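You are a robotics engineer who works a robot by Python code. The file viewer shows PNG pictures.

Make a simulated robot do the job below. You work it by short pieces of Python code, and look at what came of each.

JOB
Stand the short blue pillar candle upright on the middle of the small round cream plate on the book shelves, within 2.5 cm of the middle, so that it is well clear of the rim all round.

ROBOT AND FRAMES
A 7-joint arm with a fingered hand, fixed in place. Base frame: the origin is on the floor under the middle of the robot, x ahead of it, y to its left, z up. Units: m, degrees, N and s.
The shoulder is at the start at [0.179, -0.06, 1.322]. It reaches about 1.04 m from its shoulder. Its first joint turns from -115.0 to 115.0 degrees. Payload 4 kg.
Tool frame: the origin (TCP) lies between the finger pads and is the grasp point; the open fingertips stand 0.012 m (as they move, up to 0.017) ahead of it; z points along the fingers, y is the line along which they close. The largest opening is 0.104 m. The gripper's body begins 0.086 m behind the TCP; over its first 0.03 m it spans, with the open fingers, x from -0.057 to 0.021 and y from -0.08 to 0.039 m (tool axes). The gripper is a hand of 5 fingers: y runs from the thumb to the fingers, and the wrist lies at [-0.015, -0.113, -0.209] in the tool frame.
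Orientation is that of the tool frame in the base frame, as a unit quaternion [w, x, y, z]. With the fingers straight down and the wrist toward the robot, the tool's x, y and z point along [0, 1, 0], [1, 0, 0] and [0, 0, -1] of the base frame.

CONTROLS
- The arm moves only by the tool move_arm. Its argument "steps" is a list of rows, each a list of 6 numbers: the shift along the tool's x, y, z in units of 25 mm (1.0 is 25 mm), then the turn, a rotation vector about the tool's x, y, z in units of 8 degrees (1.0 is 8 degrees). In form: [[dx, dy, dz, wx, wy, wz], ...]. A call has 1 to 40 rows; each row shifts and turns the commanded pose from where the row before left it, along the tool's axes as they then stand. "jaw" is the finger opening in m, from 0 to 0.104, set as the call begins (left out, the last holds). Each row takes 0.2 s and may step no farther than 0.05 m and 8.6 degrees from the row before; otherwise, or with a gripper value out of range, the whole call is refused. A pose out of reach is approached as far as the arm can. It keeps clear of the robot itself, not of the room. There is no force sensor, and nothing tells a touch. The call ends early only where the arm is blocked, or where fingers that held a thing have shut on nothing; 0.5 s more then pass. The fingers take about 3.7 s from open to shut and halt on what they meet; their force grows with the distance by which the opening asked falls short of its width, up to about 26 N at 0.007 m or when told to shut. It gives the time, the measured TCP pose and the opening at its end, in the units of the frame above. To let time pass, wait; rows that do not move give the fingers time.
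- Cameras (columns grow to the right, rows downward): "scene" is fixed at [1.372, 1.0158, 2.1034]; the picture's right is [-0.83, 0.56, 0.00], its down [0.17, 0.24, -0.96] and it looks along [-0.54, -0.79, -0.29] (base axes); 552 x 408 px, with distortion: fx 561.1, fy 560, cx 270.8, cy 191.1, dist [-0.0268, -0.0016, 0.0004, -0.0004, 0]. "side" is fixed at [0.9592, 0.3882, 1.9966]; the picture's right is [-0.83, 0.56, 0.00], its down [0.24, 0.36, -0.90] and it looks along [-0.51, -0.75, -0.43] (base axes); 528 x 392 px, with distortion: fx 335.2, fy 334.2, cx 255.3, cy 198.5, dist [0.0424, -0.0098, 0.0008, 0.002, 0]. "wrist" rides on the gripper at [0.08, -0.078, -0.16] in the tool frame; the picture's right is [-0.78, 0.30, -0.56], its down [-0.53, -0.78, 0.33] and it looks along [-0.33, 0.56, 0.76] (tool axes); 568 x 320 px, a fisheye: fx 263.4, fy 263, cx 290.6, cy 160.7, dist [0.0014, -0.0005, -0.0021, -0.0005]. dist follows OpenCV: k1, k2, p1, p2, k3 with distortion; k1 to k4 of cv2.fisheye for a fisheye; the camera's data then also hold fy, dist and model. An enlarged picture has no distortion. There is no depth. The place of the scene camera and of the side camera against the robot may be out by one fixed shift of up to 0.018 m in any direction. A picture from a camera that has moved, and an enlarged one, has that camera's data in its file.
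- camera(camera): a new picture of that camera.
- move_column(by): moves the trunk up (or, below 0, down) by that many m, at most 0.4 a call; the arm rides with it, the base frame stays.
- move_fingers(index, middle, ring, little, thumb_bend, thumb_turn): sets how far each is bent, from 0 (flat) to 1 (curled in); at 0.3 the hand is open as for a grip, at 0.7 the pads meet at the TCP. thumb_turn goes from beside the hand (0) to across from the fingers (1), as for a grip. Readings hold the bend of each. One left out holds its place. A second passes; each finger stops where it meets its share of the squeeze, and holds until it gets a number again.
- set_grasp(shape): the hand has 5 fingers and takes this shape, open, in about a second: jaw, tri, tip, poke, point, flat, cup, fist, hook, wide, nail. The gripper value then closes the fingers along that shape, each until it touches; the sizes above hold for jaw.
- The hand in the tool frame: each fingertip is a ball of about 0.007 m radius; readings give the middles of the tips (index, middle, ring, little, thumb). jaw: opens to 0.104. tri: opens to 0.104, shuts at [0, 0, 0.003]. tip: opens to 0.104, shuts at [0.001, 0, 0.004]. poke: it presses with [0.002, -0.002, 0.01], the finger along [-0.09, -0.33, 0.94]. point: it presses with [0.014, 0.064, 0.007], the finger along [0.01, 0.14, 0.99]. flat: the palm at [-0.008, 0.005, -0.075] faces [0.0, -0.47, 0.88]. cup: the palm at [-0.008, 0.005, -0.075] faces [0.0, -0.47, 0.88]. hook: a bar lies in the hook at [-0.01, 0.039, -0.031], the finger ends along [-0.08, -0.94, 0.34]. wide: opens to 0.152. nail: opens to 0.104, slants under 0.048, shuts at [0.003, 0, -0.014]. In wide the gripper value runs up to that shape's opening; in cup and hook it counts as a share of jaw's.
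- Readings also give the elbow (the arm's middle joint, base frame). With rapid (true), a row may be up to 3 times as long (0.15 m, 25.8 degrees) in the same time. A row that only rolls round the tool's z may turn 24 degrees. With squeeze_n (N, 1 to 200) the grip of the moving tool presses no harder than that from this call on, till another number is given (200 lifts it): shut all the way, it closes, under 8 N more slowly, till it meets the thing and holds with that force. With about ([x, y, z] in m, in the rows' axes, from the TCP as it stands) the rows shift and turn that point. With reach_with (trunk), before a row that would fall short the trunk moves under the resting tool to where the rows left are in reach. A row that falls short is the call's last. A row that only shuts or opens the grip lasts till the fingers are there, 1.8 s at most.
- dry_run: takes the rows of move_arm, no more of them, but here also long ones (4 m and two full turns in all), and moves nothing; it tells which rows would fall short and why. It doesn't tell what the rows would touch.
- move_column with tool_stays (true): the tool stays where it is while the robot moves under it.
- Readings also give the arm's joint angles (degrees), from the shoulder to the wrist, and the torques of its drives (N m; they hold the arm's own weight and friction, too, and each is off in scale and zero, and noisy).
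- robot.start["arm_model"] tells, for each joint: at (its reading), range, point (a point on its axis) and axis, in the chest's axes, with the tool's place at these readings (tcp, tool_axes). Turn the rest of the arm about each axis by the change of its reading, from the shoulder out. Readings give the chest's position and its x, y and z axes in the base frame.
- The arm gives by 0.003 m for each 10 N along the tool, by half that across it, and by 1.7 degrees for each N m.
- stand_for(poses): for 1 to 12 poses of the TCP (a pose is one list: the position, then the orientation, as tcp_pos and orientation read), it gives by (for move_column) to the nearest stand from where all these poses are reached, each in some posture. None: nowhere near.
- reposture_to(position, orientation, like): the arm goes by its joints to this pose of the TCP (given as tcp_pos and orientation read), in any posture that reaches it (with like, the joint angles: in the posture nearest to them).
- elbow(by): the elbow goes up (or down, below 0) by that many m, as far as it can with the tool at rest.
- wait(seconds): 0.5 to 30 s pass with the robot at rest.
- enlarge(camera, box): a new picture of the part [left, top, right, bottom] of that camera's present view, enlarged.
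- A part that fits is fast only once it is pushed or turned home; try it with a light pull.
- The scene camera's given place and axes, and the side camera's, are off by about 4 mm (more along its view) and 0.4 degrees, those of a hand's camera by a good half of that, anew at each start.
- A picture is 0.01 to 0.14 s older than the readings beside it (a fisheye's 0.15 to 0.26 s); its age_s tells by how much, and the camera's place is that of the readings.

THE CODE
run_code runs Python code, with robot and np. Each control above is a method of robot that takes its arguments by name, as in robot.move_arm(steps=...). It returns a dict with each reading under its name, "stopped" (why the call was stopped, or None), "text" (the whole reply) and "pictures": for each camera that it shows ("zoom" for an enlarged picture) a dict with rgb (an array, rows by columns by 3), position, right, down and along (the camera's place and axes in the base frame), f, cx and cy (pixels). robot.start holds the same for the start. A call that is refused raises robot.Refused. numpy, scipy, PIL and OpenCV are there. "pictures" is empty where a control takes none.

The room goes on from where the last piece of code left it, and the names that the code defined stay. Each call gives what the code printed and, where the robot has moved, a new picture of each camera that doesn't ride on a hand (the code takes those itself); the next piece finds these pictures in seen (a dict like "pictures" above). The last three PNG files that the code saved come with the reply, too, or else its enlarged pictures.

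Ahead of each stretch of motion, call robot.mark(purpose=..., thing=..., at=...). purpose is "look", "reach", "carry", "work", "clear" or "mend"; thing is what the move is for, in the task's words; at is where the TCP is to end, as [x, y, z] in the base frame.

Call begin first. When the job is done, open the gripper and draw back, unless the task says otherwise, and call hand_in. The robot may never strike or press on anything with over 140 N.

Request:
begin()

```text
The code runs in /workdir/runs/start0.
clock: 0.0
tcp_pos: [0.8968, -0.2575, 1.2953]
orientation: [0.0, 0.707, 0.708, 0.0]
gripper_width: 0.1035
shape: jaw
bend: [0.3, 0.3, 0.3, 0.3, 0.3, 0.97]
fingertips: [[0.0063, 0.0583, 0.003], [-0.0116, 0.0589, 0.0038], [-0.0281, 0.0594, 0.0006], [-0.0433, 0.0567, -0.0193], [-0.0002, -0.0591, 0.0011]]
joint angles: [15.4, 36.5, -6.0, 80.3, 30.0, 31.1, -40.7]
joint torques: [-1.91, -24.33, 2.35, -10.89, 0.48, -0.92, -0.04]
elbow: [0.4519, -0.1406, 1.6427]
trunk travel left (down, up): [-0.857, 0.053]
chest position: [0.1807, -0.001, 1.3211]
chest axes: [[1.0, 0.0, -0.0009], [0.0, 1.0, 0.0005], [0.0009, -0.0005, 1.0]]
at 0 s; pictures: scene, side
```

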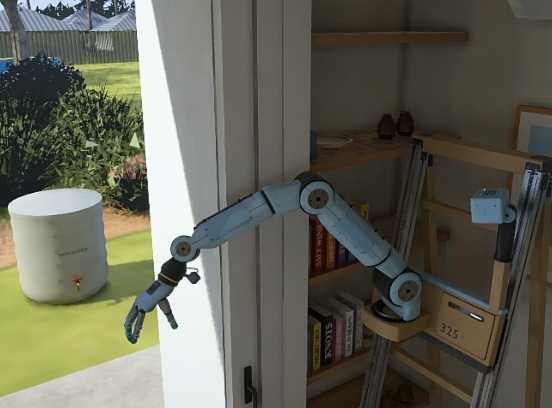

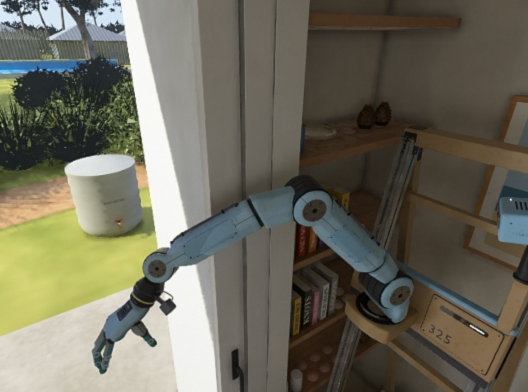

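```python
from PIL import Image
print(robot.start.keys())
print(robot.start['arm_model'])
for k,v in robot.start['pictures'].items():
    print(k,{a:b for a,b in v.items() if a!='rgb'})
z1=robot.enlarge(camera='scene',box=[290,95,430,195])
z2=robot.enlarge(camera='side',box=[280,85,410,185])
w=robot.camera(camera='wrist')
for n,z,k in (('a',z1,'zoom'),('b',z2,'zoom'),('c',w,'wrist')):
    p=z['pictures'][k]
    print({a:b for a,b in p.items() if a!='rgb'},p['rgb'].shape)
    Image.fromarray(p['rgb']).save(n+'.png')
```

```text
dict_keys(['stopped', 'text', 'clock', 'tcp_pos', 'orientation', 'gripper_width', 'shape', 'bend', 'fingertips', 'joint angles', 'joint torques', 'elbow', 'trunk travel left (down, up)', 'chest position', 'chest axes', 'pictures', 'arm_model'])
{'at': [15.44, 36.51, -6.01, 80.33, 30.04, 31.06, -40.66], 'range': [[-112.0, 112.0], [-18.0, 155.0], [-147.0, 147.0], [2.0, 147.0], [-164.0, 164.0], [-115.0, 115.0], [-172.0, 172.0]], 'point': [[-0.0011, -0.0593, -0.0994], [-0.0012, -0.0593, 0.0006], [0.0717, -0.0794, 0.1029], [0.2714, -0.1388, 0.3179], [0.3888, -0.1834, 0.2998], [0.6007, -0.2693, 0.1855], [0.6429, -0.2693, 0.1296]], 'axis': [[0.0009, -0.0005, -1.0], [0.2663, 0.9639, -0.0003], [0.5728, -0.158, 0.8044], [0.3459, 0.9362, -0.0625], [0.8288, -0.3361, -0.4474], [0.5196, 0.7589, 0.3926], [0.6029, -0.0001, -0.7978]], 'slides': [False, False, False, False, False, False, False], 'tcp': [0.7144, -0.2544, -0.0236], 'tool_axes': [[-0.0003, 1.0, -0.0003], [1.0, 0.0003, 0.0013], [0.0013, -0.0003, -1.0]]}
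scene {'position': array([1.372 , 1.0158, 2.1034]), 'right': array([-0.8269,  0.5624,  0.    ]), 'down': array([ 0.1654,  0.2431, -0.9558]), 'along': array([-0.5375, -0.7903, -0.294 ]), 'f': 561.1, 'cx': 270.8, 'cy': 191.1, 'fy': 560.0, 'dist': array([-0.0268, -0.0016,  0.0004, -0.0004,  0.    ]), 'model': 'radial', 'age_s': 0.028}
wrist {'position': array([ 0.8164, -0.1754,  1.4545]), 'right': array([ 0.2962, -0.7764,  0.5563]), 'down': array([-0.7773, -0.5345, -0.3319]), 'along': array([ 0.5549, -0.3342, -0.7618]), 'f': 263.4, 'cx': 290.6, 'cy': 160.7, 'fy': 263.0, 'dist': array([ 0.0014, -0.0005, -0.0021, -0.0005]), 'model': 'fisheye', 'age_s': 0.217}
side {'position': array([0.9592, 0.3882, 1.9966]), 'right': array([-0.8262,  0.5634,  0.    ]), 'down': array([ 0.2422,  0.3551, -0.9029]), 'along': array([-0.5087, -0.746 , -0.4298]), 'f': 335.2, 'cx': 255.3, 'cy': 198.5, 'fy': 334.2, 'dist': array([ 0.0424, -0.0098,  0.0008,  0.002 ,  0.    ]), 'model': 'radial', 'age_s': 0.025}
{'position': array([1.372 , 1.0158, 2.1034]), 'right': array([-0.8269,  0.5624,  0.    ]), 'down': array([ 0.1654,  0.2431, -0.9558]), 'along': array([-0.5375, -0.7903, -0.294 ]), 'f': 2204.1, 'cx': -75.6, 'cy': 387.6, 'age_s': 0.028} (411, 552, 3)
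{'position': array([0.9592, 0.3882, 1.9966]), 'right': array([-0.8262,  0.5634,  0.    ]), 'down': array([ 0.2422,  0.3551, -0.9029]), 'along': array([-0.5087, -0.746 , -0.4298]), 'f': 1318.0, 'cx': -85.0, 'cy': 445.5, 'age_s': 0.025} (393, 528, 3)
{'position': array([ 0.8164, -0.1754,  1.4545]), 'right': array([ 0.2962, -0.7764,  0.5563]), 'down': array([-0.7773, -0.5345, -0.3319]), 'along': array([ 0.5549, -0.3342, -0.7618]), 'f': 263.4, 'cx': 290.6, 'cy': 160.7, 'fy': 263.0, 'dist': array([ 0.0014, -0.0005, -0.0021, -0.0005]), 'model': 'fisheye', 'age_s': 0.217} (320, 568, 3)
at 0 s; pictures: a.png, b.png, c.png
```

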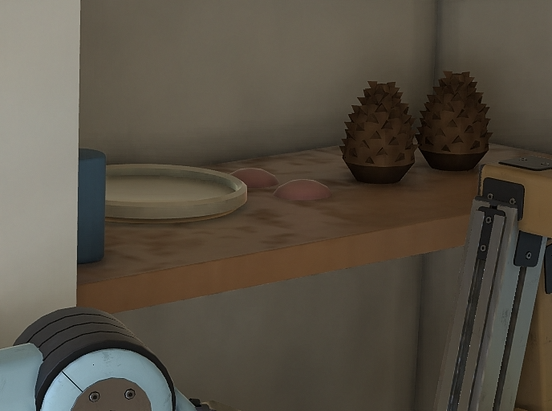

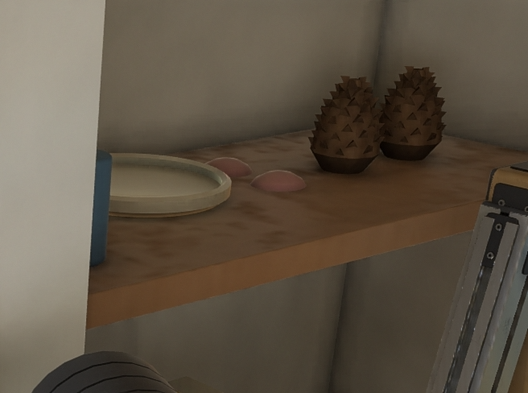

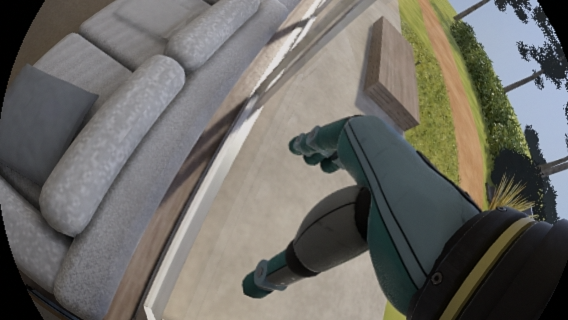

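```python
import cv2
def big(cam,box,name,nx=2,ny=2):
    l,t,r,b=box
    rows=[]
    for j in range(ny):
        row=[]
        for i in range(nx):
            bb=[l+(r-l)*i/nx,t+(b-t)*j/ny,l+(r-l)*(i+1)/nx,t+(b-t)*(j+1)/ny]
            p=robot.enlarge(camera=cam,box=[int(x) for x in bb])['pictures']['zoom']
            print(bb,p['f'],p['cx'],p['cy'],p['rgb'].shape)
            row.append(p['rgb'])
        h=min(x.shape[0] for x in row)
        rows.append(np.hstack([x[:h] for x in row]))
    wd=min(x.shape[1] for x in rows)
    Image.fromarray(np.vstack([x[:,:wd] for x in rows])).save(name)
big('scene',[0,0,552,408],'a.png')
big('side',[0,0,528,392],'b.png')
```

```text
[0.0, 0.0, 276.0, 204.0] 1111.6 541.5 384.1 (411, 552, 3)
[276.0, 0.0, 552.0, 204.0] 1109.2 -10.3 384.0 (411, 552, 3)
[0.0, 204.0, 276.0, 408.0] 1111.2 541.5 -24.8 (411, 552, 3)
[276.0, 204.0, 552.0, 408.0] 1108.5 -10.3 -24.6 (411, 552, 3)
[0.0, 0.0, 264.0, 196.0] 678.0 509.2 397.8 (393, 528, 3)
[264.0, 0.0, 528.0, 196.0] 678.0 -12.3 397.8 (393, 528, 3)
[0.0, 196.0, 264.0, 392.0] 678.9 509.6 5.2 (393, 528, 3)
[264.0, 196.0, 528.0, 392.0] 678.9 -13.0 5.2 (393, 528, 3)
at 0 s; pictures: a.png, b.png
```

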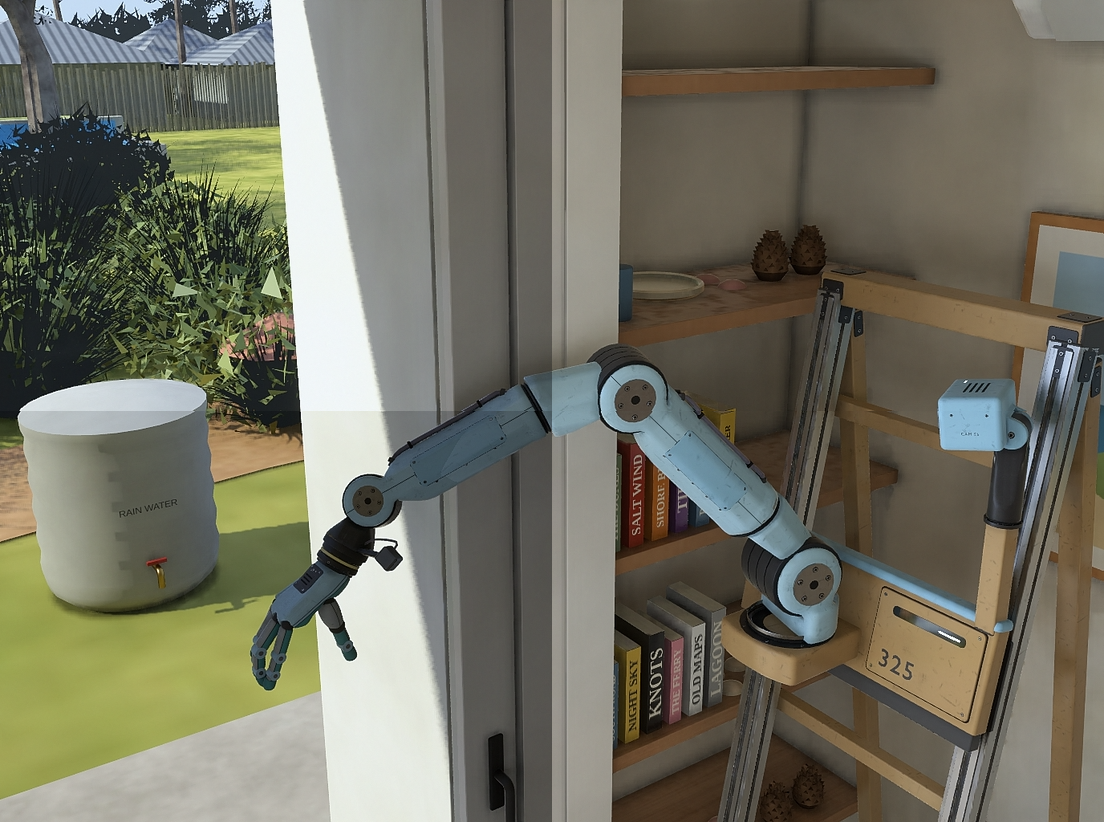

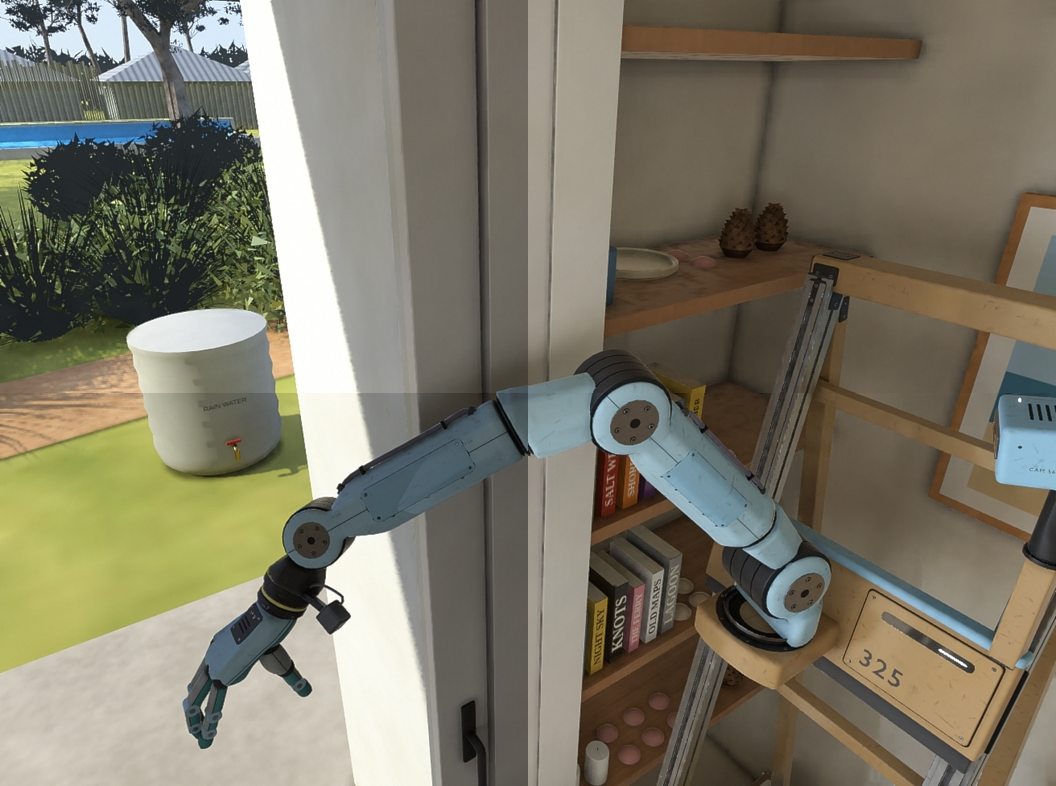

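```python
def ray(p,u,v):
    if 'dist' in p:
        K=np.array([[p['f'],0,p['cx']],[0,p['fy'],p['cy']],[0,0,1.]])
        pt=np.array([[[u,v]]],float)
        if p['model']=='fisheye':
            x,y=(u-p['cx'])/p['f'],(v-p['cy'])/p['fy']
            rd=np.hypot(x,y); th=rd; k=p['dist']
            for _ in range(20): th=rd/(1+k[0]*th**2+k[1]*th**4+k[2]*th**6+k[3]*th**8)
            d=np.sin(th)*(x*p['right']+y*p['down'])/max(rd,1e-9)+np.cos(th)*p['along']
            return p['position'],d/np.linalg.norm(d)
        x,y=cv2.undistortPoints(pt,K,np.array(p['dist']))[0,0]
    else:
        x,y=(u-p['cx'])/p['f'],(v-p['cy'])/p['f']
    d=x*p['right']+y*p['down']+p['along']
    return p['position'],d/np.linalg.norm(d)
def proj(p,X):
    X=np.atleast_2d(X)-p['position']
    x,y,z=X@p['right'],X@p['down'],X@p['along']
    if 'dist' in p:
        k=p['dist']
        if p['model']=='fisheye':
            r=np.hypot(x,y); th=np.arctan2(r,z); rd=th*(1+k[0]*th**2+k[1]*th**4+k[2]*th**6+k[3]*th**8)
            return np.c_[p['cx']+p['f']*rd*x/r,p['cy']+p['fy']*rd*y/r]
        x,y=x/z,y/z; r2=x*x+y*y; s=1+k[0]*r2+k[1]*r2*r2+k[4]*r2**3
        return np.c_[p['cx']+p['f']*(x*s+2*k[2]*x*y+k[3]*(r2+2*x*x)),p['cy']+p['fy']*(y*s+k[2]*(r2+2*y*y)+2*k[3]*x*y)]
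    return np.c_[p['cx']+p['f']*x/z,p['cy']+p['f']*y/z]
def tri(*rs):
    A=np.zeros((3,3));b=np.zeros(3)
    for o,d in rs:
        M=np.eye(3)-np.outer(d,d);A+=M;b+=M@o
    X=np.linalg.solve(A,b)
    return X.round(4),[round(float(np.linalg.norm(np.cross(X-o,d))),4) for o,d in rs]
def onplane(r,ax,val):
    o,d=r; return (o+d*(val-o[ax])/d[ax]).round(4)
A=z1['pictures']['zoom'];B=z2['pictures']['zoom']
for n,a,b in [('cone1 top',(381,82),(354,77)),('cone2 top',(457,72),(420,68)),('pink1',(302,188),(278,180)),('pink2',(254,177),(228,166)),('plate right',(247,190),(232,184)),('candle top right',(106,153),(112,154)),('candle bot right',(103,258),(105,259)),('cone1 base',(379,183),(344,173)),('ladder screw',(493,197),(505,197))]:
    print(n,tri(ray(A,*a),ray(B,*b)))
def q(cam,u,v):
    base=robot.start['pictures'][cam]
    p={k:base[k] for k in ('position','right','down','along')}
    if cam=='scene':
        W,H=552,411;T=[[(1111.6,541.5,384.1),(1109.2,-10.3,384.0)],[(1111.2,541.5,-24.8),(1108.5,-10.3,-24.6)]]
    else:
        W,H=528,393;T=[[(678,509.2,397.8),(678,-12.3,397.8)],[(678.9,509.6,5.2),(678.9,-13,5.2)]]
    i,j=int(u>=W),int(v>=H)
    p['f'],p['cx'],p['cy']=T[j][i]
    return ray(p,u-i*W,v-j*H)
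for n,a,b in [('upper shelf right top',(934,68),(921,41)),('upper shelf right bot',(933,83),(918,58)),('handle top',(496,735),(469,702)),('elbow',(635,400),(634,423)),('wrist',(368,499),(311,540)),('shoulder',(814,584),(804,593)),('frame corner',(1031,212),(1023,194)),('yellow book',(736,410),(705,386))]:
    print(n,tri(q('scene',*a),q('side',*b)))
def vert(r1,r2):
    (o1,d1),(o2,d2)=r1,r2
    t=np.linalg.solve(np.c_[d1[:2],-d2[:2]],(o2-o1)[:2]); return (o1+d1*t[0])[:2].round(3), np.degrees(np.arctan2(d1[1],d1[0])).round(2),np.degrees(np.arctan2(d2[1],d2[0])).round(2)
for n,a,b in [('jamb inner edge',(620,200),(611,200)),('trim2',(566,200),(555,200)),('groove',(510,200),(482,200)),('outer frame',(435,200),(395,200)),('outer wall edge',(285,200),(268,200)),('corner',(803,150),(763,150))]:
    print(n,vert(q('scene',*a),q('side',*b)))
```

```text
cone1 top (array([-0.214 , -0.5178,  1.7528]), [0.0006, 0.0006])
cone2 top (array([-0.3128, -0.5101,  1.7543]), [0.0011, 0.0011])
pink1 (array([-0.1125, -0.5157,  1.659 ]), [0.0008, 0.0008])
pink2 (array([-0.1254, -0.5977,  1.6549]), [0.0001, 0.0001])
plate right (array([-0.0254, -0.499 ,  1.6705]), [0.0006, 0.0006])
candle top right (array([ 0.2027, -0.4285,  1.7427]), [0.0, 0.0])
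candle bot right (array([ 0.2004, -0.4316,  1.6501]), [0.0003, 0.0003])
cone1 base (array([-0.2185, -0.5166,  1.6514]), [0.0007, 0.0007])
ladder screw (array([-0.0585, -0.2295,  1.7095]), [0.0012, 0.0012])
upper shelf right top (array([-0.4525, -0.3574,  2.0558]), [0.0026, 0.0026])
upper shelf right bot (array([-0.451 , -0.3551,  2.0282]), [0.0031, 0.0031])
handle top (array([ 0.5402, -0.347 ,  1.0065]), [0.003, 0.003])
elbow (array([ 0.4558, -0.106 ,  1.6362]), [0.0009, 0.0009])
wrist (array([ 0.7937, -0.2473,  1.5257]), [0.0014, 0.0014])
shoulder (array([ 0.1799, -0.0078,  1.3217]), [0.0031, 0.0031])
frame corner (array([-0.434 , -0.1127,  1.8162]), [0.0035, 0.0035])
yellow book (array([-0.0229, -0.3963,  1.4513]), [0.0015, 0.0015])
jamb inner edge (array([ 0.315, -0.325]), np.float64(-128.24), np.float64(-132.07))
trim2 (array([ 0.482, -0.233]), np.float64(-125.47), np.float64(-127.52))
groove (array([ 0.428, -0.459]), np.float64(-122.6), np.float64(-122.06))
outer frame (array([ 0.577, -0.433]), np.float64(-118.77), np.float64(-114.99))
outer wall edge (array([ 0.57 , -1.042]), np.float64(-111.28), np.float64(-105.21))
corner (array([-0.421, -0.641]), np.float64(-137.25), np.float64(-143.28))
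at 0 s; pictures: none, as the robot has not moved
```

```python
def zoom(cam,box,name,gain=1.0,scale=2):
    p=robot.enlarge(camera=cam,box=box)['pictures']['zoom']
    im=(255*(p['rgb']/255.)**(1/gain)).astype(np.uint8)
    im=cv2.resize(im,None,fx=scale,fy=scale,interpolation=cv2.INTER_CUBIC)
    Image.fromarray(im).save(name)
    p=dict(p);p['f']*=scale;p['cx']=(p['cx']+.5)*scale-.5;p['cy']=(p['cy']+.5)*scale-.5;p['rgb']=im
    print(name,p['f'],p['cx'],p['cy'],im.shape)
    return p
A2=zoom('scene',[300,115,380,175],'a.png',1.5)
B2=zoom('side',[290,110,360,162],'b.png',1.5)
W0=w['pictures']['wrist']
for uv in [(108,320),(137,320),(147,310),(200,140),(210,165),(225,145),(300,0),(318,5),(330,0),(255,95),(380,5)]:
    print(uv,onplane(ray(W0,*uv),2,0))
Image.fromarray(cv2.resize(W0['rgb'],None,fx=2,fy=2,interpolation=cv2.INTER_CUBIC)).save('c.png')
```

```text
a.png 7643.8 -391.9 1041.3 (822, 1104, 3)
b.png 5061.6 -517.9 1336.5 (786, 1056, 3)
(108, 320) [ 0.4419 -0.2003  0.    ]
(137, 320) [ 0.517  -0.3375  0.    ]
(147, 310) [ 0.5929 -0.3655  0.    ]
(200, 140) [ 1.6142 -0.1935  0.    ]
(210, 165) [ 1.5076 -0.3265  0.    ]
(225, 145) [ 1.6842 -0.3465  0.    ]
(300, 0) [ 4.008  -0.1511  0.    ]
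(318, 5) [ 4.2535 -0.3772  0.    ]
(330, 0) [ 4.7143 -0.4819  0.    ]
(255, 95) [ 2.1927 -0.3474  0.    ]
(380, 5) [ 6.681  -1.4766  0.    ]
at 0 s; pictures: a.png, b.png, c.png
```

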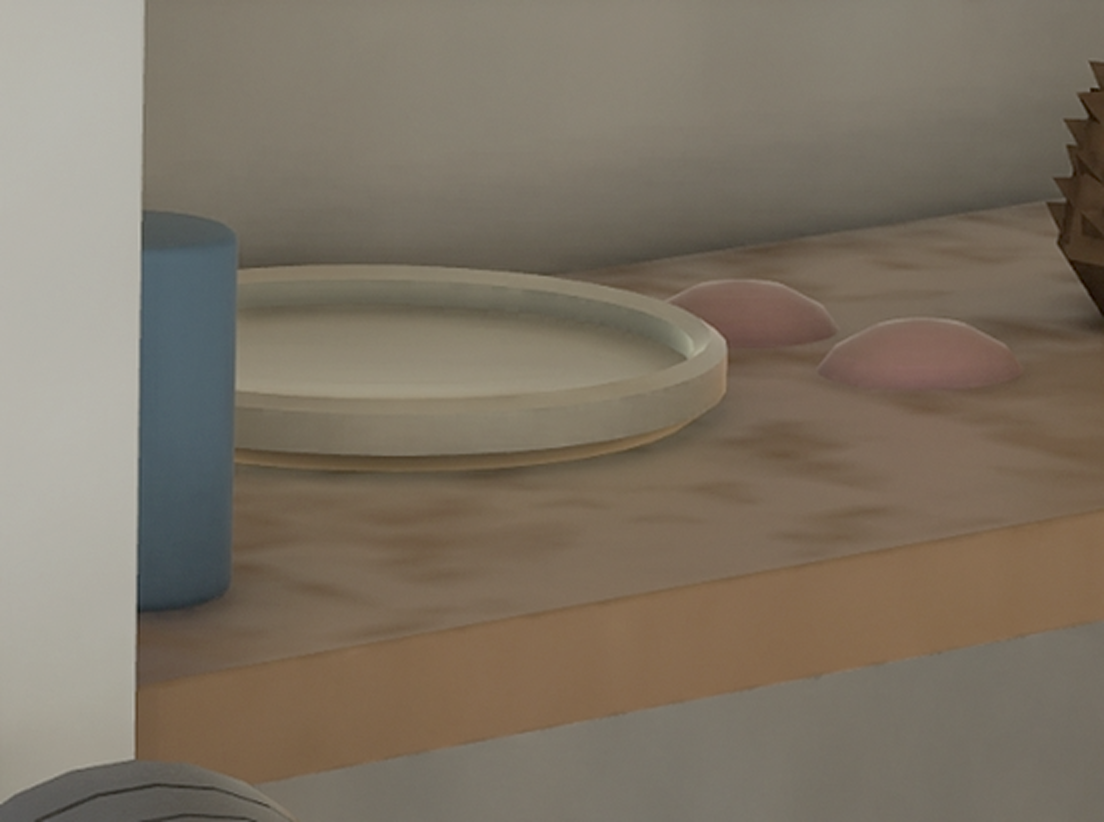

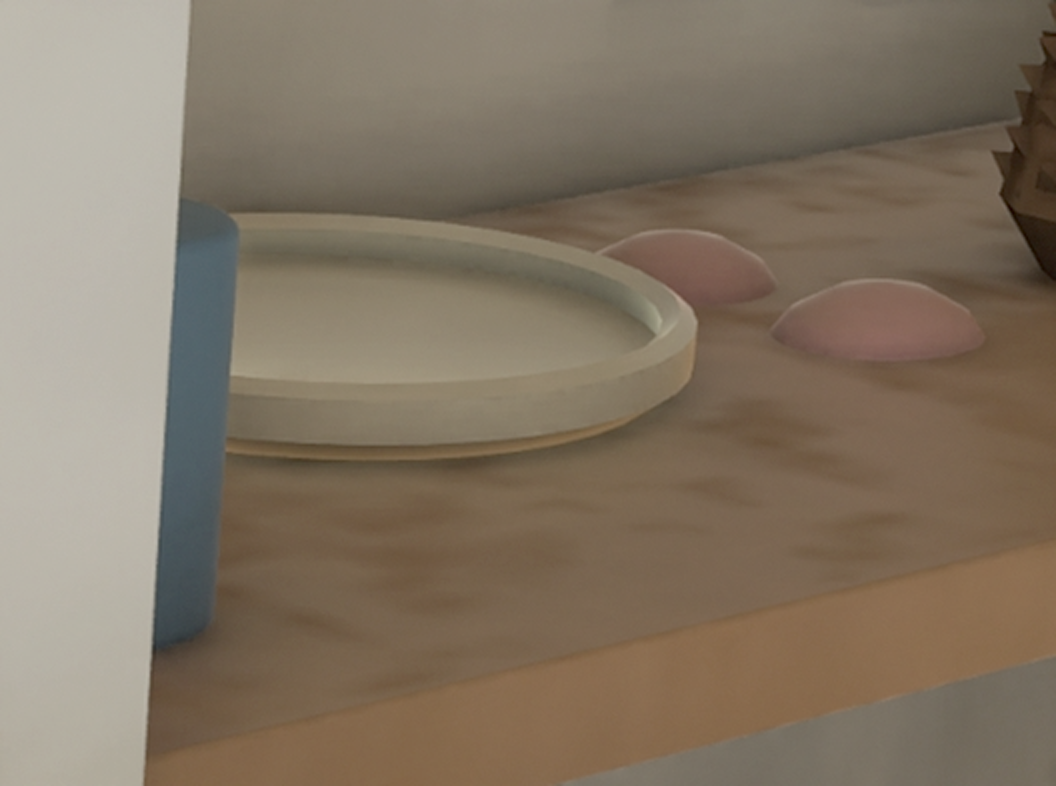

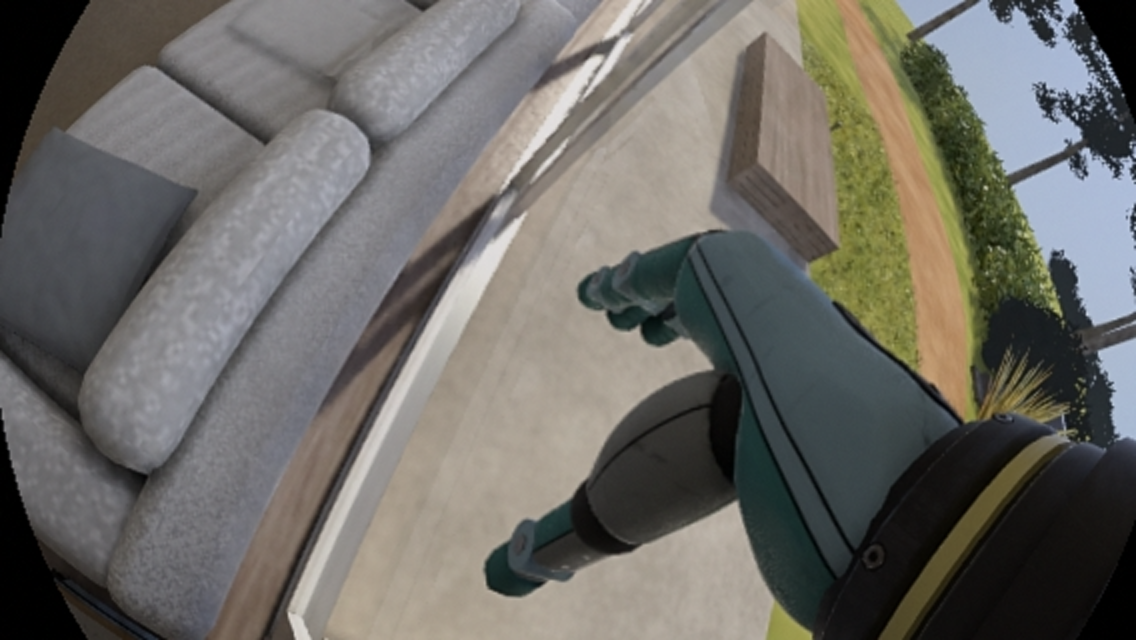

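```python
from scipy.optimize import least_squares
from scipy.spatial.transform import Rotation as Rot, Slerp
def circ(P):
    P=np.array(P)[:,:2]
    s=least_squares(lambda c:np.linalg.norm(P-c[:2],axis=1)-c[2],[*P.mean(0),.05]);return s.x.round(4),np.abs(s.fun).max().round(4)
pa=[(240,268),(380,264),(500,270),(600,284),(680,307),(727,345),(700,374),(620,394),(500,408),(380,412),(240,407)]
pb=[(240,212),(330,213),(450,223),(560,243),(650,275),(697,322),(660,362),(560,387),(450,397),(340,399),(235,394)]
for z in (1.655,1.665,1.675,1.685):
    print(z,circ([onplane(ray(A2,*p),2,z) for p in pa]),circ([onplane(ray(B2,*p),2,z) for p in pb]))
for z in (1.64,1.65,1.66):
    print('front',z,[onplane(ray(A2,*p),2,z) for p in [(140,685),(1100,508)]],[onplane(ray(B2,*p),2,z) for p in [(150,755),(1052,541)]])
    print('back',z,[onplane(ray(A2,*p),2,z) for p in [(570,274),(1040,203)]],[onplane(ray(B2,*p),2,z) for p in [(450,218),(1000,122)]])
print(circ([onplane(ray(A2,*p),2,1.743) for p in [(143,210),(190,213),(220,221),(237,234),(220,245),(190,250),(143,252)]]))
print(circ([onplane(ray(A2,*p),2,1.65) for p in [(140,610),(180,608),(210,601),(231,587)]]))
am=robot.start['arm_model']
PT=np.array(am['point']);AX=np.array(am['axis']);Q0=np.array(am['at']);RG=np.array(am['range'])
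CH=np.array(robot.start['chest position'])
def fk(qd,dz=0):
    R=np.eye(3);t=np.zeros(3);pts=[]
    for i in range(7):
        pts.append(R@PT[i]+t)
        Ri=Rot.from_rotvec(AX[i]/np.linalg.norm(AX[i])*np.radians(qd[i]-Q0[i])).as_matrix()
        t=R@(PT[i]-Ri@PT[i])+t;R=R@Ri
    o=CH+[0,0,dz]
    return R@np.array(am['tcp'])+t+o,R@np.array(am['tool_axes']).T,np.array(pts)+o
print(fk(Q0))
```

```text
1.655 (array([-0.0121, -0.6354,  0.103 ]), np.float64(0.003)) (array([-0.0082, -0.6261,  0.1054]), np.float64(0.0016))
1.665 (array([ 0.0187, -0.5985,  0.1007]), np.float64(0.003)) (array([ 0.0202, -0.5964,  0.1024]), np.float64(0.0015))
1.675 (array([ 0.0496, -0.5617,  0.0984]), np.float64(0.0029)) (array([ 0.0485, -0.5668,  0.0993]), np.float64(0.0015))
1.685 (array([ 0.0805, -0.5249,  0.0961]), np.float64(0.0028)) (array([ 0.0768, -0.5371,  0.0962]), np.float64(0.0014))
front 1.64 [array([ 0.2523, -0.4007,  1.64  ]), array([-0.0763, -0.4061,  1.64  ])] [array([ 0.2532, -0.391 ,  1.64  ]), array([-0.0354, -0.3885,  1.64  ])]
back 1.64 [array([-0.1679, -0.7248,  1.64  ]), array([-0.3685, -0.7273,  1.64  ])] [array([-0.1561, -0.7217,  1.64  ]), array([-0.4036, -0.7197,  1.64  ])]
front 1.65 [array([ 0.2764, -0.3701,  1.65  ]), array([-0.045 , -0.3754,  1.65  ])] [array([ 0.273 , -0.3691,  1.65  ]), array([-0.0076, -0.3667,  1.65  ])]
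back 1.65 [array([-0.1347, -0.6873,  1.65  ]), array([-0.331 , -0.6897,  1.65  ])] [array([-0.1248, -0.6906,  1.65  ]), array([-0.3653, -0.6886,  1.65  ])]
front 1.66 [array([ 0.3006, -0.3396,  1.66  ]), array([-0.0138, -0.3447,  1.66  ])] [array([ 0.2928, -0.3473,  1.66  ]), array([ 0.0203, -0.3449,  1.66  ])]
back 1.66 [array([-0.1015, -0.6497,  1.66  ]), array([-0.2934, -0.6521,  1.66  ])] [array([-0.0935, -0.6595,  1.66  ]), array([-0.3271, -0.6576,  1.66  ])]
(array([ 0.2285, -0.4396,  0.0274]), np.float64(0.0009))
(array([ 0.2174, -0.4508,  0.0258]), np.float64(0.0004))
(array([ 0.8951, -0.2554,  1.2975]), array([[-3.0e-04,  1.0e+00,  1.3e-03],
       [ 1.0e+00,  3.0e-04, -3.0e-04],
       [-3.0e-04,  1.3e-03, -1.0e+00]]), array([[ 0.1796, -0.0603,  1.2217],
       [ 0.1795, -0.0603,  1.3217],
       [ 0.2524, -0.0804,  1.424 ],
       [ 0.4521, -0.1398,  1.639 ],
       [ 0.5695, -0.1844,  1.6209],
       [ 0.7814, -0.2703,  1.5066],
       [ 0.8236, -0.2703,  1.4507]]))
at 0 s; pictures: none, as the robot has not moved
```

```python
def Rg(psi,phi):
    psi,phi=np.radians([psi,phi])
    h=np.array([np.sin(psi),-np.cos(psi),0]);up=np.array([0,0,1.])
    z=np.cos(phi)*h-np.sin(phi)*up;x=np.sin(phi)*h+np.cos(phi)*up
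    return np.c_[x,np.cross(z,x),z]
def quat(R):
    x,y,z,w_=Rot.from_matrix(R).as_quat();return [w_,x,y,z]
def Rq(q_): return Rot.from_quat([q_[1],q_[2],q_[3],q_[0]]).as_matrix()
def ik(P,R,q0,wq=1e-5,dz=0):
    def f(qd):
        p,r,_=fk(qd,dz)
        return np.r_[p-P,0.3*Rot.from_matrix(r@R.T).as_rotvec(),wq*(qd-q0)]
    s=least_squares(f,np.clip(q0,RG[:,0]+1e-3,RG[:,1]-1e-3),bounds=(RG[:,0],RG[:,1]),max_nfev=60)
    return s.x,np.linalg.norm(s.fun[:6])
rng=np.random.default_rng(0)
G=np.array([0.228,-0.44,1.718]);RGp=Rg(30,20)
PL=np.array([0.05,-0.565,1.73])
np.set_printoptions(suppress=True,linewidth=160)
for n,P,R in [('pre',G-0.12*RGp[:,2],RGp),('grasp',G,RGp),('place',PL,Rg(15,20))]:
    print(n);S=[]
    for k in range(25):
        qq,e=ik(P,R,rng.uniform(RG[:,0],RG[:,1]),1e-6)
        if e<1e-3:S.append(qq)
    for qq in sorted(S,key=lambda a:a[0]):print(qq.round(0),fk(qq)[2][3].round(2))
def rows_between(P0,R0,poses):
    rows=[]
    for P,R in poses:
        rows.append(list(R0.T@(P-P0)/0.025)+list(np.degrees(Rot.from_matrix(R0.T@R).as_rotvec())/8))
        P0,R0=P,R
    return [[float(x) for x in r] for r in rows]
P0=np.array(robot.start['tcp_pos']);R0=Rq(robot.start['orientation'])
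d=robot.dry_run(steps=rows_between(P0,R0,[(G-0.12*RGp[:,2],RGp),(G,RGp)]))
print(d)
print(robot.stand_for(poses=[list(G)+quat(RGp),list(PL)+quat(RGp)]))
```

```text
pre
grasp
place
[ -14.   26. -142.  106. -127.  -26. -141.] [ 0.34 -0.05  1.72]
[  -8.   28. -139.  106.   59.   29.   35.] [ 0.35 -0.06  1.71]
[  -7.   28. -139.  106.   60.   29.   34.] [ 0.35 -0.06  1.71]
[   8.   35. -136.  106. -106.  -41. -154.] [ 0.4  -0.12  1.68]
[  18.   42. -136.  106.   83.   50.   23.] [ 0.42 -0.17  1.66]
[ 80. -18. -16. 106. 131. -25. -56.] [0.15 0.03 1.74]
[ 80. -18. -16. 106. 131. -25. -56.] [0.15 0.03 1.74]
[ 81. -18. -16. 106. -48.  24. 123.] [0.15 0.03 1.74]
[ 81. -18. -16. 106. 132. -24. -57.] [0.15 0.03 1.74]
[ 85. -18. -14. 106. 134. -23. -59.] [0.16 0.03 1.74]
[ 91. -17. -10. 106. -41.  22. 117.] [0.17 0.03 1.74]
[ 91. -17.  -9. 106. 140. -22. -63.] [0.17 0.03 1.74]
[ 93. -17.  -8. 106. -39.  22. 116.] [0.18 0.03 1.74]
[101. -17.  -3. 106. -32.  20. 110.] [0.19 0.02 1.74]
[106. -17.   1. 106. -26.  19. 105.] [0.2  0.02 1.74]
{'stopped': None, 'text': 'would fall short: row 1, 2 (row 1: joint 3 at its end (1 is at the shoulder); short by 0.385 m and 70.0 degrees; the last pose is in reach with the trunk moved by -0.3 m; with reach_with the robot looks for a place from which the rows are in reach)\nfingertips at the last pose, as now bent (base frame): [[0.178, -0.47, 1.724], [0.174, -0.466, 1.708], [0.17, -0.458, 1.693], [0.16, -0.437, 1.685], [0.278, -0.409, 1.719]]', 'would fall short': 'row 1, 2 (row 1: joint 3 at its end (1 is at the shoulder); short by 0.385 m and 70.0 degrees; the last pose is in reach with the trunk moved by -0.3 m; with reach_with the robot looks for a place from which the rows are in reach)', 'fingertips at the last pose, as now bent (base frame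)': [[0.178, -0.47, 1.724], [0.174, -0.466, 1.708], [0.17, -0.458, 1.693], [0.16, -0.437, 1.685], [0.278, -0.409, 1.719]], 'pictures': {}}
{'stopped': None, 'text': 'by: None', 'by': None, 'pictures': {}}
at 0 s; pictures: scene, side
```

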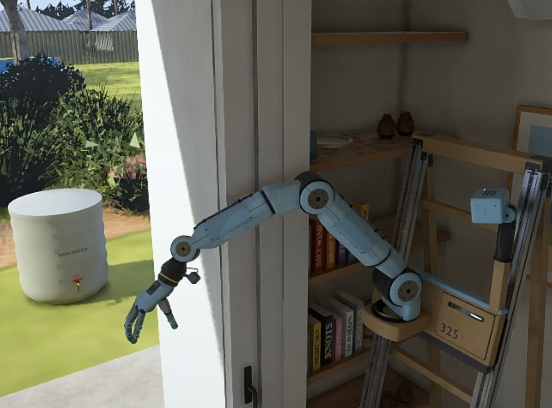

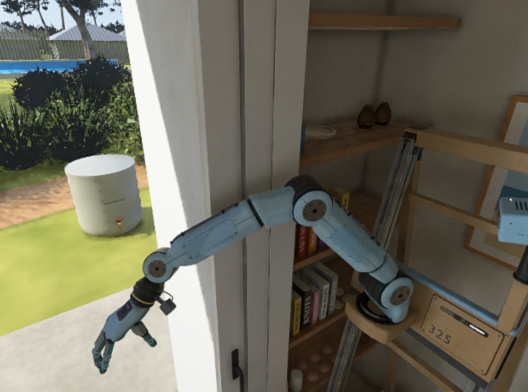

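```python
for cam,a,b in [('scene',(828,305),(737,815)),('side',(820,290),(677,780)),('scene',(1065,360),(962,815))]:
    n=np.cross(q(cam,*a)[1],q(cam,*b)[1]);print(cam,'dx per dz',-n[2]/n[0])
for psi,phi in [(30,20),(20,20),(15,20),(20,10),(20,30)]:
    R=Rg(psi,phi)
    poses=[list(G-0.1*R[:,2])+quat(R),list(G)+quat(R),list(G+[0,0,.04])+quat(R),list(PL+[0,0,.03])+quat(Rg(5,phi)),list(PL)+quat(Rg(5,phi)),list(PL-0.12*Rg(5,phi)[:,2])+quat(Rg(5,phi))]
    print(psi,phi,[robot.stand_for(poses=[p])['by'] for p in poses],robot.stand_for(poses=poses)['by'])
```

```text
scene dx per dz -0.14868174924869015
side dx per dz -0.16363033775655914
scene dx per dz -0.14784044836396112
30 20 [None, None, None, 0.0, 0.0, -0.2] None
20 20 [None, None, None, 0.0, 0.0, -0.2] None
15 20 [None, None, -0.2, 0.0, 0.0, -0.2] None
20 10 [None, -0.3, None, 0.0, 0.0, None] None
20 30 [None, -0.2, -0.2, 0.0, 0.0, -0.1] None
at 0 s; pictures: scene, side
```

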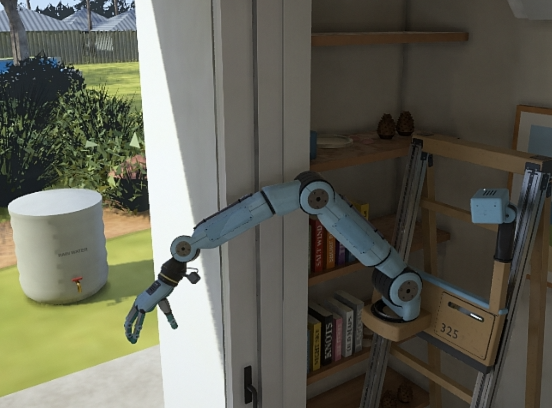

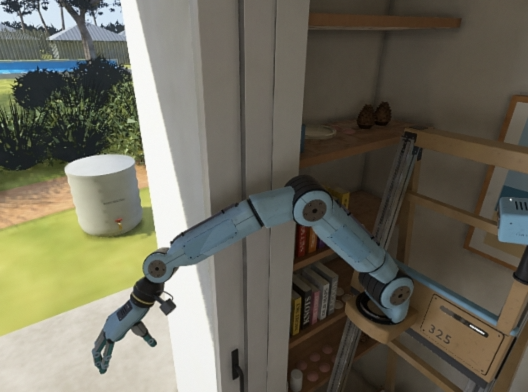

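```python
print('upper shelf',[onplane(q('scene',*p),1,-0.36) for p in [(624,72),(624,96)]],[onplane(q('side',*p),1,-0.36) for p in [(624,28),(624,52)]])
for psi,phi,psi2 in [(45,45,20),(60,45,20),(70,45,25),(60,35,15),(70,35,15),(60,55,30),(75,55,30),(60,25,15)]:
    R=Rg(psi,phi);R2=Rg(psi2,phi)
    poses=[list(G-0.07*R[:,2])+quat(R),list(G)+quat(R),list(G+[0,0,.04])+quat(R),list(PL+[0,0,.03])+quat(R2),list(PL)+quat(R2),list(PL-0.08*R2[:,2])+quat(R2)]
    print(psi,phi,[robot.stand_for(poses=[p])['by'] for p in poses],robot.stand_for(poses=poses)['by'])
    for dz in (-0.1,-0.15):
        S=np.array([0.1795-0.15*dz,-0.06,1.3217+dz]);out=[]
        for p in poses:
            Wp=np.array(p[:3])+Rq(p[3:])@[-.015,-.113,-.209]-S;d=np.linalg.norm(Wp)
            be=np.degrees(np.arccos(min(1,(0.4258**2+d*d-0.378**2)/(2*.4258*d))));ga=np.degrees(np.arccos(Wp[2]/d))
            out.append((int(np.degrees(np.arctan2(-Wp[1],Wp[0]))),int(ga-be),round(float(d),3)))
        print('   ',dz,out)
```

```text
upper shelf [array([ 0.2851, -0.36  ,  2.061 ]), array([ 0.2842, -0.36  ,  2.0257])] [array([ 0.2787, -0.36  ,  2.0518]), array([ 0.2762, -0.36  ,  2.024 ])]
45 45 [None, -0.2, -0.1, 0.0, 0.0, 0.0] None
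    -0.1 [(102, -14, 0.701), (89, -15, 0.661), (89, -12, 0.699), (106, 6, 0.752), (106, 3, 0.725), (112, 4, 0.758)]
    -0.15 [(105, -7, 0.75), (91, -10, 0.709), (91, -5, 0.748), (107, 18, 0.798), (107, 10, 0.771), (114, 21, 0.806)]
60 45 [-0.1, None, -0.1, 0.0, 0.0, 0.0] None
    -0.1 [(116, -9, 0.712), (103, -13, 0.667), (103, -9, 0.705), (106, 6, 0.752), (106, 3, 0.725), (112, 4, 0.758)]
    -0.15 [(118, -2, 0.761), (105, -8, 0.715), (105, -2, 0.753), (107, 18, 0.798), (107, 10, 0.771), (114, 21, 0.806)]
70 45 [0.0, -0.1, 0.0, 0.0, 0.0, 0.0] -0.1
    -0.1 [(121, -5, 0.723), (109, -10, 0.675), (109, -6, 0.713), (109, 6, 0.753), (109, 3, 0.726), (116, 5, 0.761)]
    -0.15 [(122, 2, 0.772), (110, -5, 0.723), (110, 0, 0.761), (110, 18, 0.799), (110, 10, 0.772), (118, 21, 0.809)]
60 35 [None, -0.2, None, 0.0, 0.0, 0.0] None
    -0.1 [(125, -13, 0.674), (108, -16, 0.637), (108, -13, 0.675), (105, 0, 0.718), (105, -1, 0.691), (112, -4, 0.71)]
    -0.15 [(126, -7, 0.724), (110, -11, 0.685), (110, -7, 0.724), (106, 7, 0.764), (106, 3, 0.737), (114, 1, 0.758)]
70 35 [0.0, 0.0, -0.1, 0.0, 0.0, 0.0] -0.1
    -0.1 [(128, -8, 0.689), (114, -12, 0.647), (114, -9, 0.685), (105, 0, 0.718), (105, -1, 0.691), (112, -4, 0.71)]
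    -0.15 [(129, -2, 0.737), (116, -8, 0.695), (116, -3, 0.733), (106, 7, 0.764), (106, 3, 0.737), (114, 1, 0.758)]
60 55 [-0.1, -0.1, -0.1, 0.0, 0.0, 0.0] None
    -0.1 [(106, -4, 0.745), (96, -10, 0.694), (96, -5, 0.732), (108, 14, 0.785), (108, 9, 0.758), (114, 23, 0.805)]
    -0.15 [(108, 6, 0.794), (98, -4, 0.742), (98, 3, 0.78), (109, 25, 0.831), (109, 24, 0.804), (115, 22, 0.852)]
75 55 [0.0, 0.0, 0.0, 0.0, 0.0, 0.0] 0.0
    -0.1 [(114, 0, 0.758), (105, -6, 0.703), (105, -2, 0.741), (108, 14, 0.785), (108, 9, 0.758), (114, 23, 0.805)]
    -0.15 [(116, 18, 0.807), (107, 0, 0.751), (107, 7, 0.789), (109, 25, 0.831), (109, 24, 0.804), (115, 22, 0.852)]
60 25 [-0.2, -0.2, -0.2, 0.0, 0.0, 0.0] None
    -0.1 [(131, -16, 0.634), (113, -18, 0.605), (113, -16, 0.643), (106, -3, 0.682), (106, -5, 0.655), (115, -10, 0.662)]
    -0.15 [(132, -11, 0.683), (115, -15, 0.654), (115, -11, 0.692), (108, 0, 0.728), (108, -1, 0.701), (117, -6, 0.71)]
at 0 s; pictures: scene, side
```

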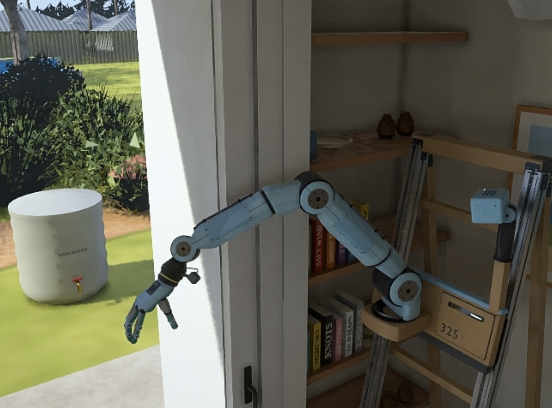

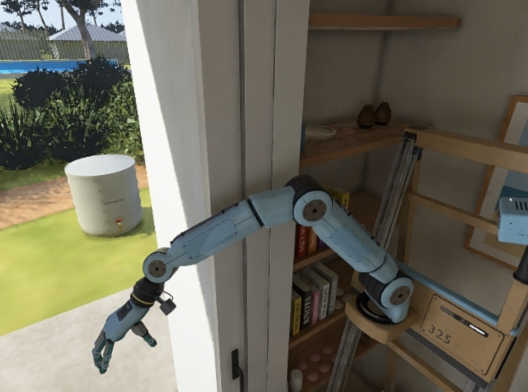

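```python
from scipy.interpolate import BSpline
AXn=AX/np.linalg.norm(AX,axis=1)[:,None]
def fkN(Q,dz=0):
    N=len(Q);R=np.tile(np.eye(3),(N,1,1));t=np.zeros((N,3));pts=[]
    for i in range(7):
        pts.append(R@PT[i]+t)
        Ri=Rot.from_rotvec(np.radians(Q[:,i]-Q0[i])[:,None]*AXn[i]).as_matrix()
        t=np.einsum('nij,nj->ni',R,PT[i]-Ri@PT[i])+t;R=R@Ri
    o=CH+[-0.15*dz,0,dz]
    return R@np.array(am['tcp'])+t+o,R@np.array(am['tool_axes']).T,np.stack(pts,1)+o
WR=np.array([-.015,-.113,-.209]);HA=np.array([0,.603,.798])
HS=[[.006,.059,.003,.01],[-.011,.059,.004,.01],[-.028,.06,0,.01],[-.043,.057,-.019,.01],[0,-.06,.002,.01],
    [.01,.06,-.03,.014],[-.03,.06,-.03,.014],[-.046,.05,-.05,.013],[.008,.04,-.07,.018],[-.042,.03,-.075,.018],
    [0,-.053,-.035,.015],[0,-.04,-.08,.024],[-.018,0,-.095,.04],[-.018,-.04,-.115,.042],
    [*(WR+.07*HA),.045],[*WR,.055],[.08,-.078,-.16,.032]]
HS=np.array(HS)
BOX={'wall':([.30,-1,0],[3,-.325,3]),'back':([-1,-2,0],[1,-.67,3]),'shelf':([-.5,-.7,1.62],[.32,-.355,1.656]),'upper':([-.5,-.7,2.022],[.32,-.35,2.06]),'ladder':([-.14,-.27,1.6],[-.04,.27,1.745])}
CYL={'candle':(.228,-.44,.028,1.65,1.755),'plate':(.05,-.565,.1,1.65,1.677)}
def sdbox(X,lo,hi):
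    d=np.maximum(np.array(lo)-X,X-np.array(hi));return np.linalg.norm(np.maximum(d,0),axis=-1)+np.minimum(d.max(-1),0)
def sdcyl(X,x,y,r,z0,z1):
    d=np.stack([np.hypot(X[...,0]-x,X[...,1]-y)-r,np.maximum(z0-X[...,2],X[...,2]-z1)],-1);return np.linalg.norm(np.maximum(d,0),axis=-1)+np.minimum(d.max(-1),0)
def clear(P,R,pts=None):
    X=P[:,None]+np.einsum('nij,kj->nki',R,HS[:,:3]);r=HS[:,3]
    if pts is not None:
        s=np.linspace(0,.85,5)
        X=np.concatenate([X,pts[:,3,None]*(1-s[:,None])+pts[:,5,None]*s[:,None]],1);r=np.r_[r,.07,.055,.055,.05,.045]
    D={k:sdbox(X,*v)-r for k,v in BOX.items()};D.update({k:sdcyl(X,*v)-r for k,v in CYL.items()})
    return D
MARG={'wall':.04,'back':.04,'shelf':.04,'upper':.04,'ladder':.05,'candle':.022,'plate':.03}
def plan(Pe,Re,dz,nc=9,N=36):
    qs,_=ik(P0+[0.15*dz,0,0],R0,Q0,dz=dz)
    qe,e=ik(Pe+[0.15*dz,0,0],Re,np.array([95,-8,10,60,-60,60,40.]),dz=dz)
    kn=np.r_[[0]*3,np.linspace(0,1,nc-2),[1]*3];Bm=BSpline(kn,np.eye(nc),3)(np.linspace(0,1,N))
    C0=np.linspace(qs,qe,nc)
    def tr(x): return Bm@np.vstack([qs,x.reshape(-1,7)])
    def f(x):
        Q=tr(x);P,R,pts=fkN(Q,dz);D=clear(P,R,pts)
        dR=Rot.from_matrix(R[1:]@R[:-1].transpose(0,2,1)).as_rotvec()
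        return np.concatenate([30*(P[-1]-Pe),8*Rot.from_matrix(R[-1]@Re.T).as_rotvec(),np.diff(P,axis=0).ravel(),4*np.diff(P,2,axis=0).ravel(),.3*dR.ravel(),1.0*np.diff(dR,axis=0).ravel(),.003*np.diff(Q,axis=0).ravel(),.01*np.diff(Q,2,axis=0).ravel(),.0005*Q[:,2],
          .03*np.maximum(0,-12-Q[:,1]),.03*np.maximum(0,Q[:,0]-102),.03*np.maximum(0,np.abs(Q[:,5])-102),.03*np.maximum(0,30-Q[:,3])]+[10*np.maximum(0,MARG[k]-D[k].min(1)) for k in D])
    s=least_squares(f,C0[1:].ravel(),max_nfev=80)
    return tr(s.x),s.cost
res={}
for psi,phi,dz in [(75,55,0),(75,52,-.1)]:
    R=Rg(psi,phi);Pe=G-0.065*R[:,2]+[0,0,0.005]
    Q,c=plan(Pe,R,dz);P,Rr,pts=fkN(Q,dz);res[dz]=(Q,P,Rr,pts)
    print(psi,phi,dz,c,{k:round(float(v.min()),3) for k,v in clear(P,Rr,pts).items()})
    for i in list(range(0,36,3))+[35]:print(i,Q[i].round(0),P[i].round(3),pts[i,5].round(3),Rr[i][:,2].round(2),Rr[i][:,1].round(2))
    print(robot.dry_run(steps=rows_between(P0,R0,list(zip(P[1:]+[.15*dz,0,-dz],Rr[1:]))))['text'])
```

```text
75 55 0 0.19525304146622124 {'wall': -0.003, 'back': 0.159, 'shelf': 0.077, 'upper': 0.034, 'ladder': 0.1, 'candle': 0.035, 'plate': 0.056}
0 [ 16.  37.  -6.  80.  30.  31. -41.] [ 0.897 -0.257  1.295] [ 0.783 -0.273  1.505] [-0. -0. -1.] [1. 0. 0.]
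3 [  9.  16.  -8.  88.  17.  37. -24.] [ 0.821 -0.185  1.463] [ 0.694 -0.192  1.665] [ 0.06 -0.02 -1.  ] [ 1.   -0.03  0.06]
6 [ 12.   2.  -4.  83.  12.  51. -14.] [ 0.729 -0.172  1.622] [ 0.588 -0.18   1.814] [ 0.13  0.01 -0.99] [ 0.99 -0.09  0.13]
9 [22. -6.  0. 71. 13. 68. -9.] [ 0.627 -0.177  1.765] [ 0.471 -0.178  1.946] [ 0.21  0.04 -0.98] [ 0.96 -0.2   0.2 ]
12 [ 36. -10.   1.  53.  19.  84.  -4.] [ 0.512 -0.188  1.889] [ 0.335 -0.17   2.048] [ 0.34  0.04 -0.94] [ 0.88 -0.36  0.31]
15 [ 52. -12.  -6.  36.  29.  95.   1.] [ 0.393 -0.191  1.977] [ 0.202 -0.128  2.104] [ 0.49 -0.06 -0.87] [ 0.71 -0.55  0.44]
18 [ 67. -13. -15.  30.  37. 102.   2.] [ 0.308 -0.201  1.995] [ 0.135 -0.087  2.114] [ 0.5  -0.2  -0.84] [ 0.5  -0.72  0.47]
21 [ 80. -15. -23.  41.  40. 104.  -2.] [ 0.23  -0.253  1.954] [ 0.089 -0.12   2.092] [ 0.44 -0.19 -0.88] [ 0.31 -0.88  0.35]
24 [ 90. -14. -26.  57.  41. 103. -10.] [ 0.162 -0.314  1.877] [ 0.032 -0.193  2.036] [ 0.46 -0.07 -0.89] [ 0.19 -0.97  0.18]
27 [ 98. -10. -24.  69.  43.  99. -15.] [ 0.129 -0.375  1.804] [-0.008 -0.269  1.969] [ 0.52  0.02 -0.85] [ 0.13 -0.99  0.06]
30 [102.  -8. -19.  75.  42.  93. -12.] [ 0.129 -0.42   1.763] [-0.007 -0.316  1.929] [ 0.56  0.04 -0.82] [ 0.05 -1.   -0.01]
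33 [102. -11. -12.  77.  35.  84.   1.] [ 0.161 -0.438  1.766] [ 0.043 -0.315  1.933] [ 0.57 -0.04 -0.82] [-0.12 -0.99 -0.03]
35 [102. -16.  -5.  80.  28.  76.  13.] [ 0.192 -0.431  1.776] [ 0.093 -0.288  1.939] [ 0.55 -0.15 -0.82] [-0.26 -0.97 -0.  ]
every row is in reach
fingertips at the last pose, as now bent (base frame): [[0.181, -0.486, 1.778], [0.168, -0.483, 1.768], [0.152, -0.479, 1.761], [0.13, -0.471, 1.768], [0.206, -0.371, 1.776]]
75 52 -0.1 0.14669436563035013 {'wall': -0.003, 'back': 0.171, 'shelf': 0.091, 'upper': 0.039, 'ladder': 0.128, 'candle': 0.031, 'plate': 0.076}
0 [ 14.  31. -10.  74.  26.  42. -35.] [ 0.897 -0.257  1.295] [ 0.783 -0.273  1.505] [ 0. -0. -1.] [1. 0. 0.]
3 [  9.  15.  -5.  77.   1.  52. -14.] [ 0.814 -0.203  1.437] [ 0.707 -0.18   1.649] [-0.04 -0.15 -0.99] [ 1.   -0.06 -0.03]
6 [ 14.   4.   4.  72. -14.  67.  -3.] [ 0.717 -0.195  1.566] [ 0.614 -0.134  1.773] [-0.05 -0.25 -0.97] [ 0.98 -0.19 -0.  ]
9 [ 22.  -3.  14.  62. -24.  83.   2.] [ 0.612 -0.202  1.681] [ 0.514 -0.1    1.874] [-0.06 -0.34 -0.94] [ 0.93 -0.37  0.07]
12 [ 32.  -7.  21.  50. -34.  94.   2.] [ 0.501 -0.21   1.778] [ 0.414 -0.067  1.949] [-0.07 -0.44 -0.9 ] [ 0.82 -0.54  0.2 ]
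15 [ 43. -11.  26.  39. -43. 100.  -0.] [ 0.387 -0.216  1.853] [ 0.322 -0.034  1.992] [-0.08 -0.53 -0.84] [ 0.63 -0.68  0.37]
18 [ 53. -13.  24.  31. -46. 102.  -2.] [ 0.295 -0.222  1.889] [ 0.265 -0.018  2.01 ] [-0.13 -0.57 -0.81] [ 0.4  -0.78  0.48]
21 [ 63. -13.  16.  29. -40. 102.   0.] [ 0.242 -0.245  1.89 ] [ 0.244 -0.041  2.014] [-0.17 -0.51 -0.84] [ 0.17 -0.86  0.49]
24 [ 73. -12.   7.  32. -26. 100.   4.] [ 0.216 -0.283  1.871] [ 0.228 -0.091  2.012] [-0.13 -0.42 -0.9 ] [-0.01 -0.9   0.43]
27 [ 83. -11.  -1.  36.  -9.  98.   8.] [ 0.206 -0.326  1.844] [ 0.2   -0.147  2.002] [ 0.02 -0.34 -0.94] [-0.12 -0.94  0.33]
30 [91. -9. -7. 43.  9. 95. 12.] [ 0.2   -0.366  1.815] [ 0.16  -0.201  1.982] [ 0.23 -0.26 -0.94] [-0.2  -0.96  0.22]
33 [ 96.  -8. -11.  50.  24.  93.  16.] [ 0.193 -0.404  1.788] [ 0.114 -0.25   1.953] [ 0.45 -0.2  -0.87] [-0.25 -0.97  0.09]
35 [ 99.  -6. -14.  53.  33.  92.  19.] [ 0.189 -0.43   1.774] [ 0.083 -0.284  1.93 ] [ 0.59 -0.16 -0.79] [-0.26 -0.97  0.  ]
every row is in reach
fingertips at the last pose, as now bent (base frame): [[0.163, -0.484, 1.877], [0.151, -0.482, 1.865], [0.135, -0.478, 1.858], [0.113, -0.47, 1.864], [0.188, -0.37, 1.874]]
at 0 s; pictures: scene, side
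```

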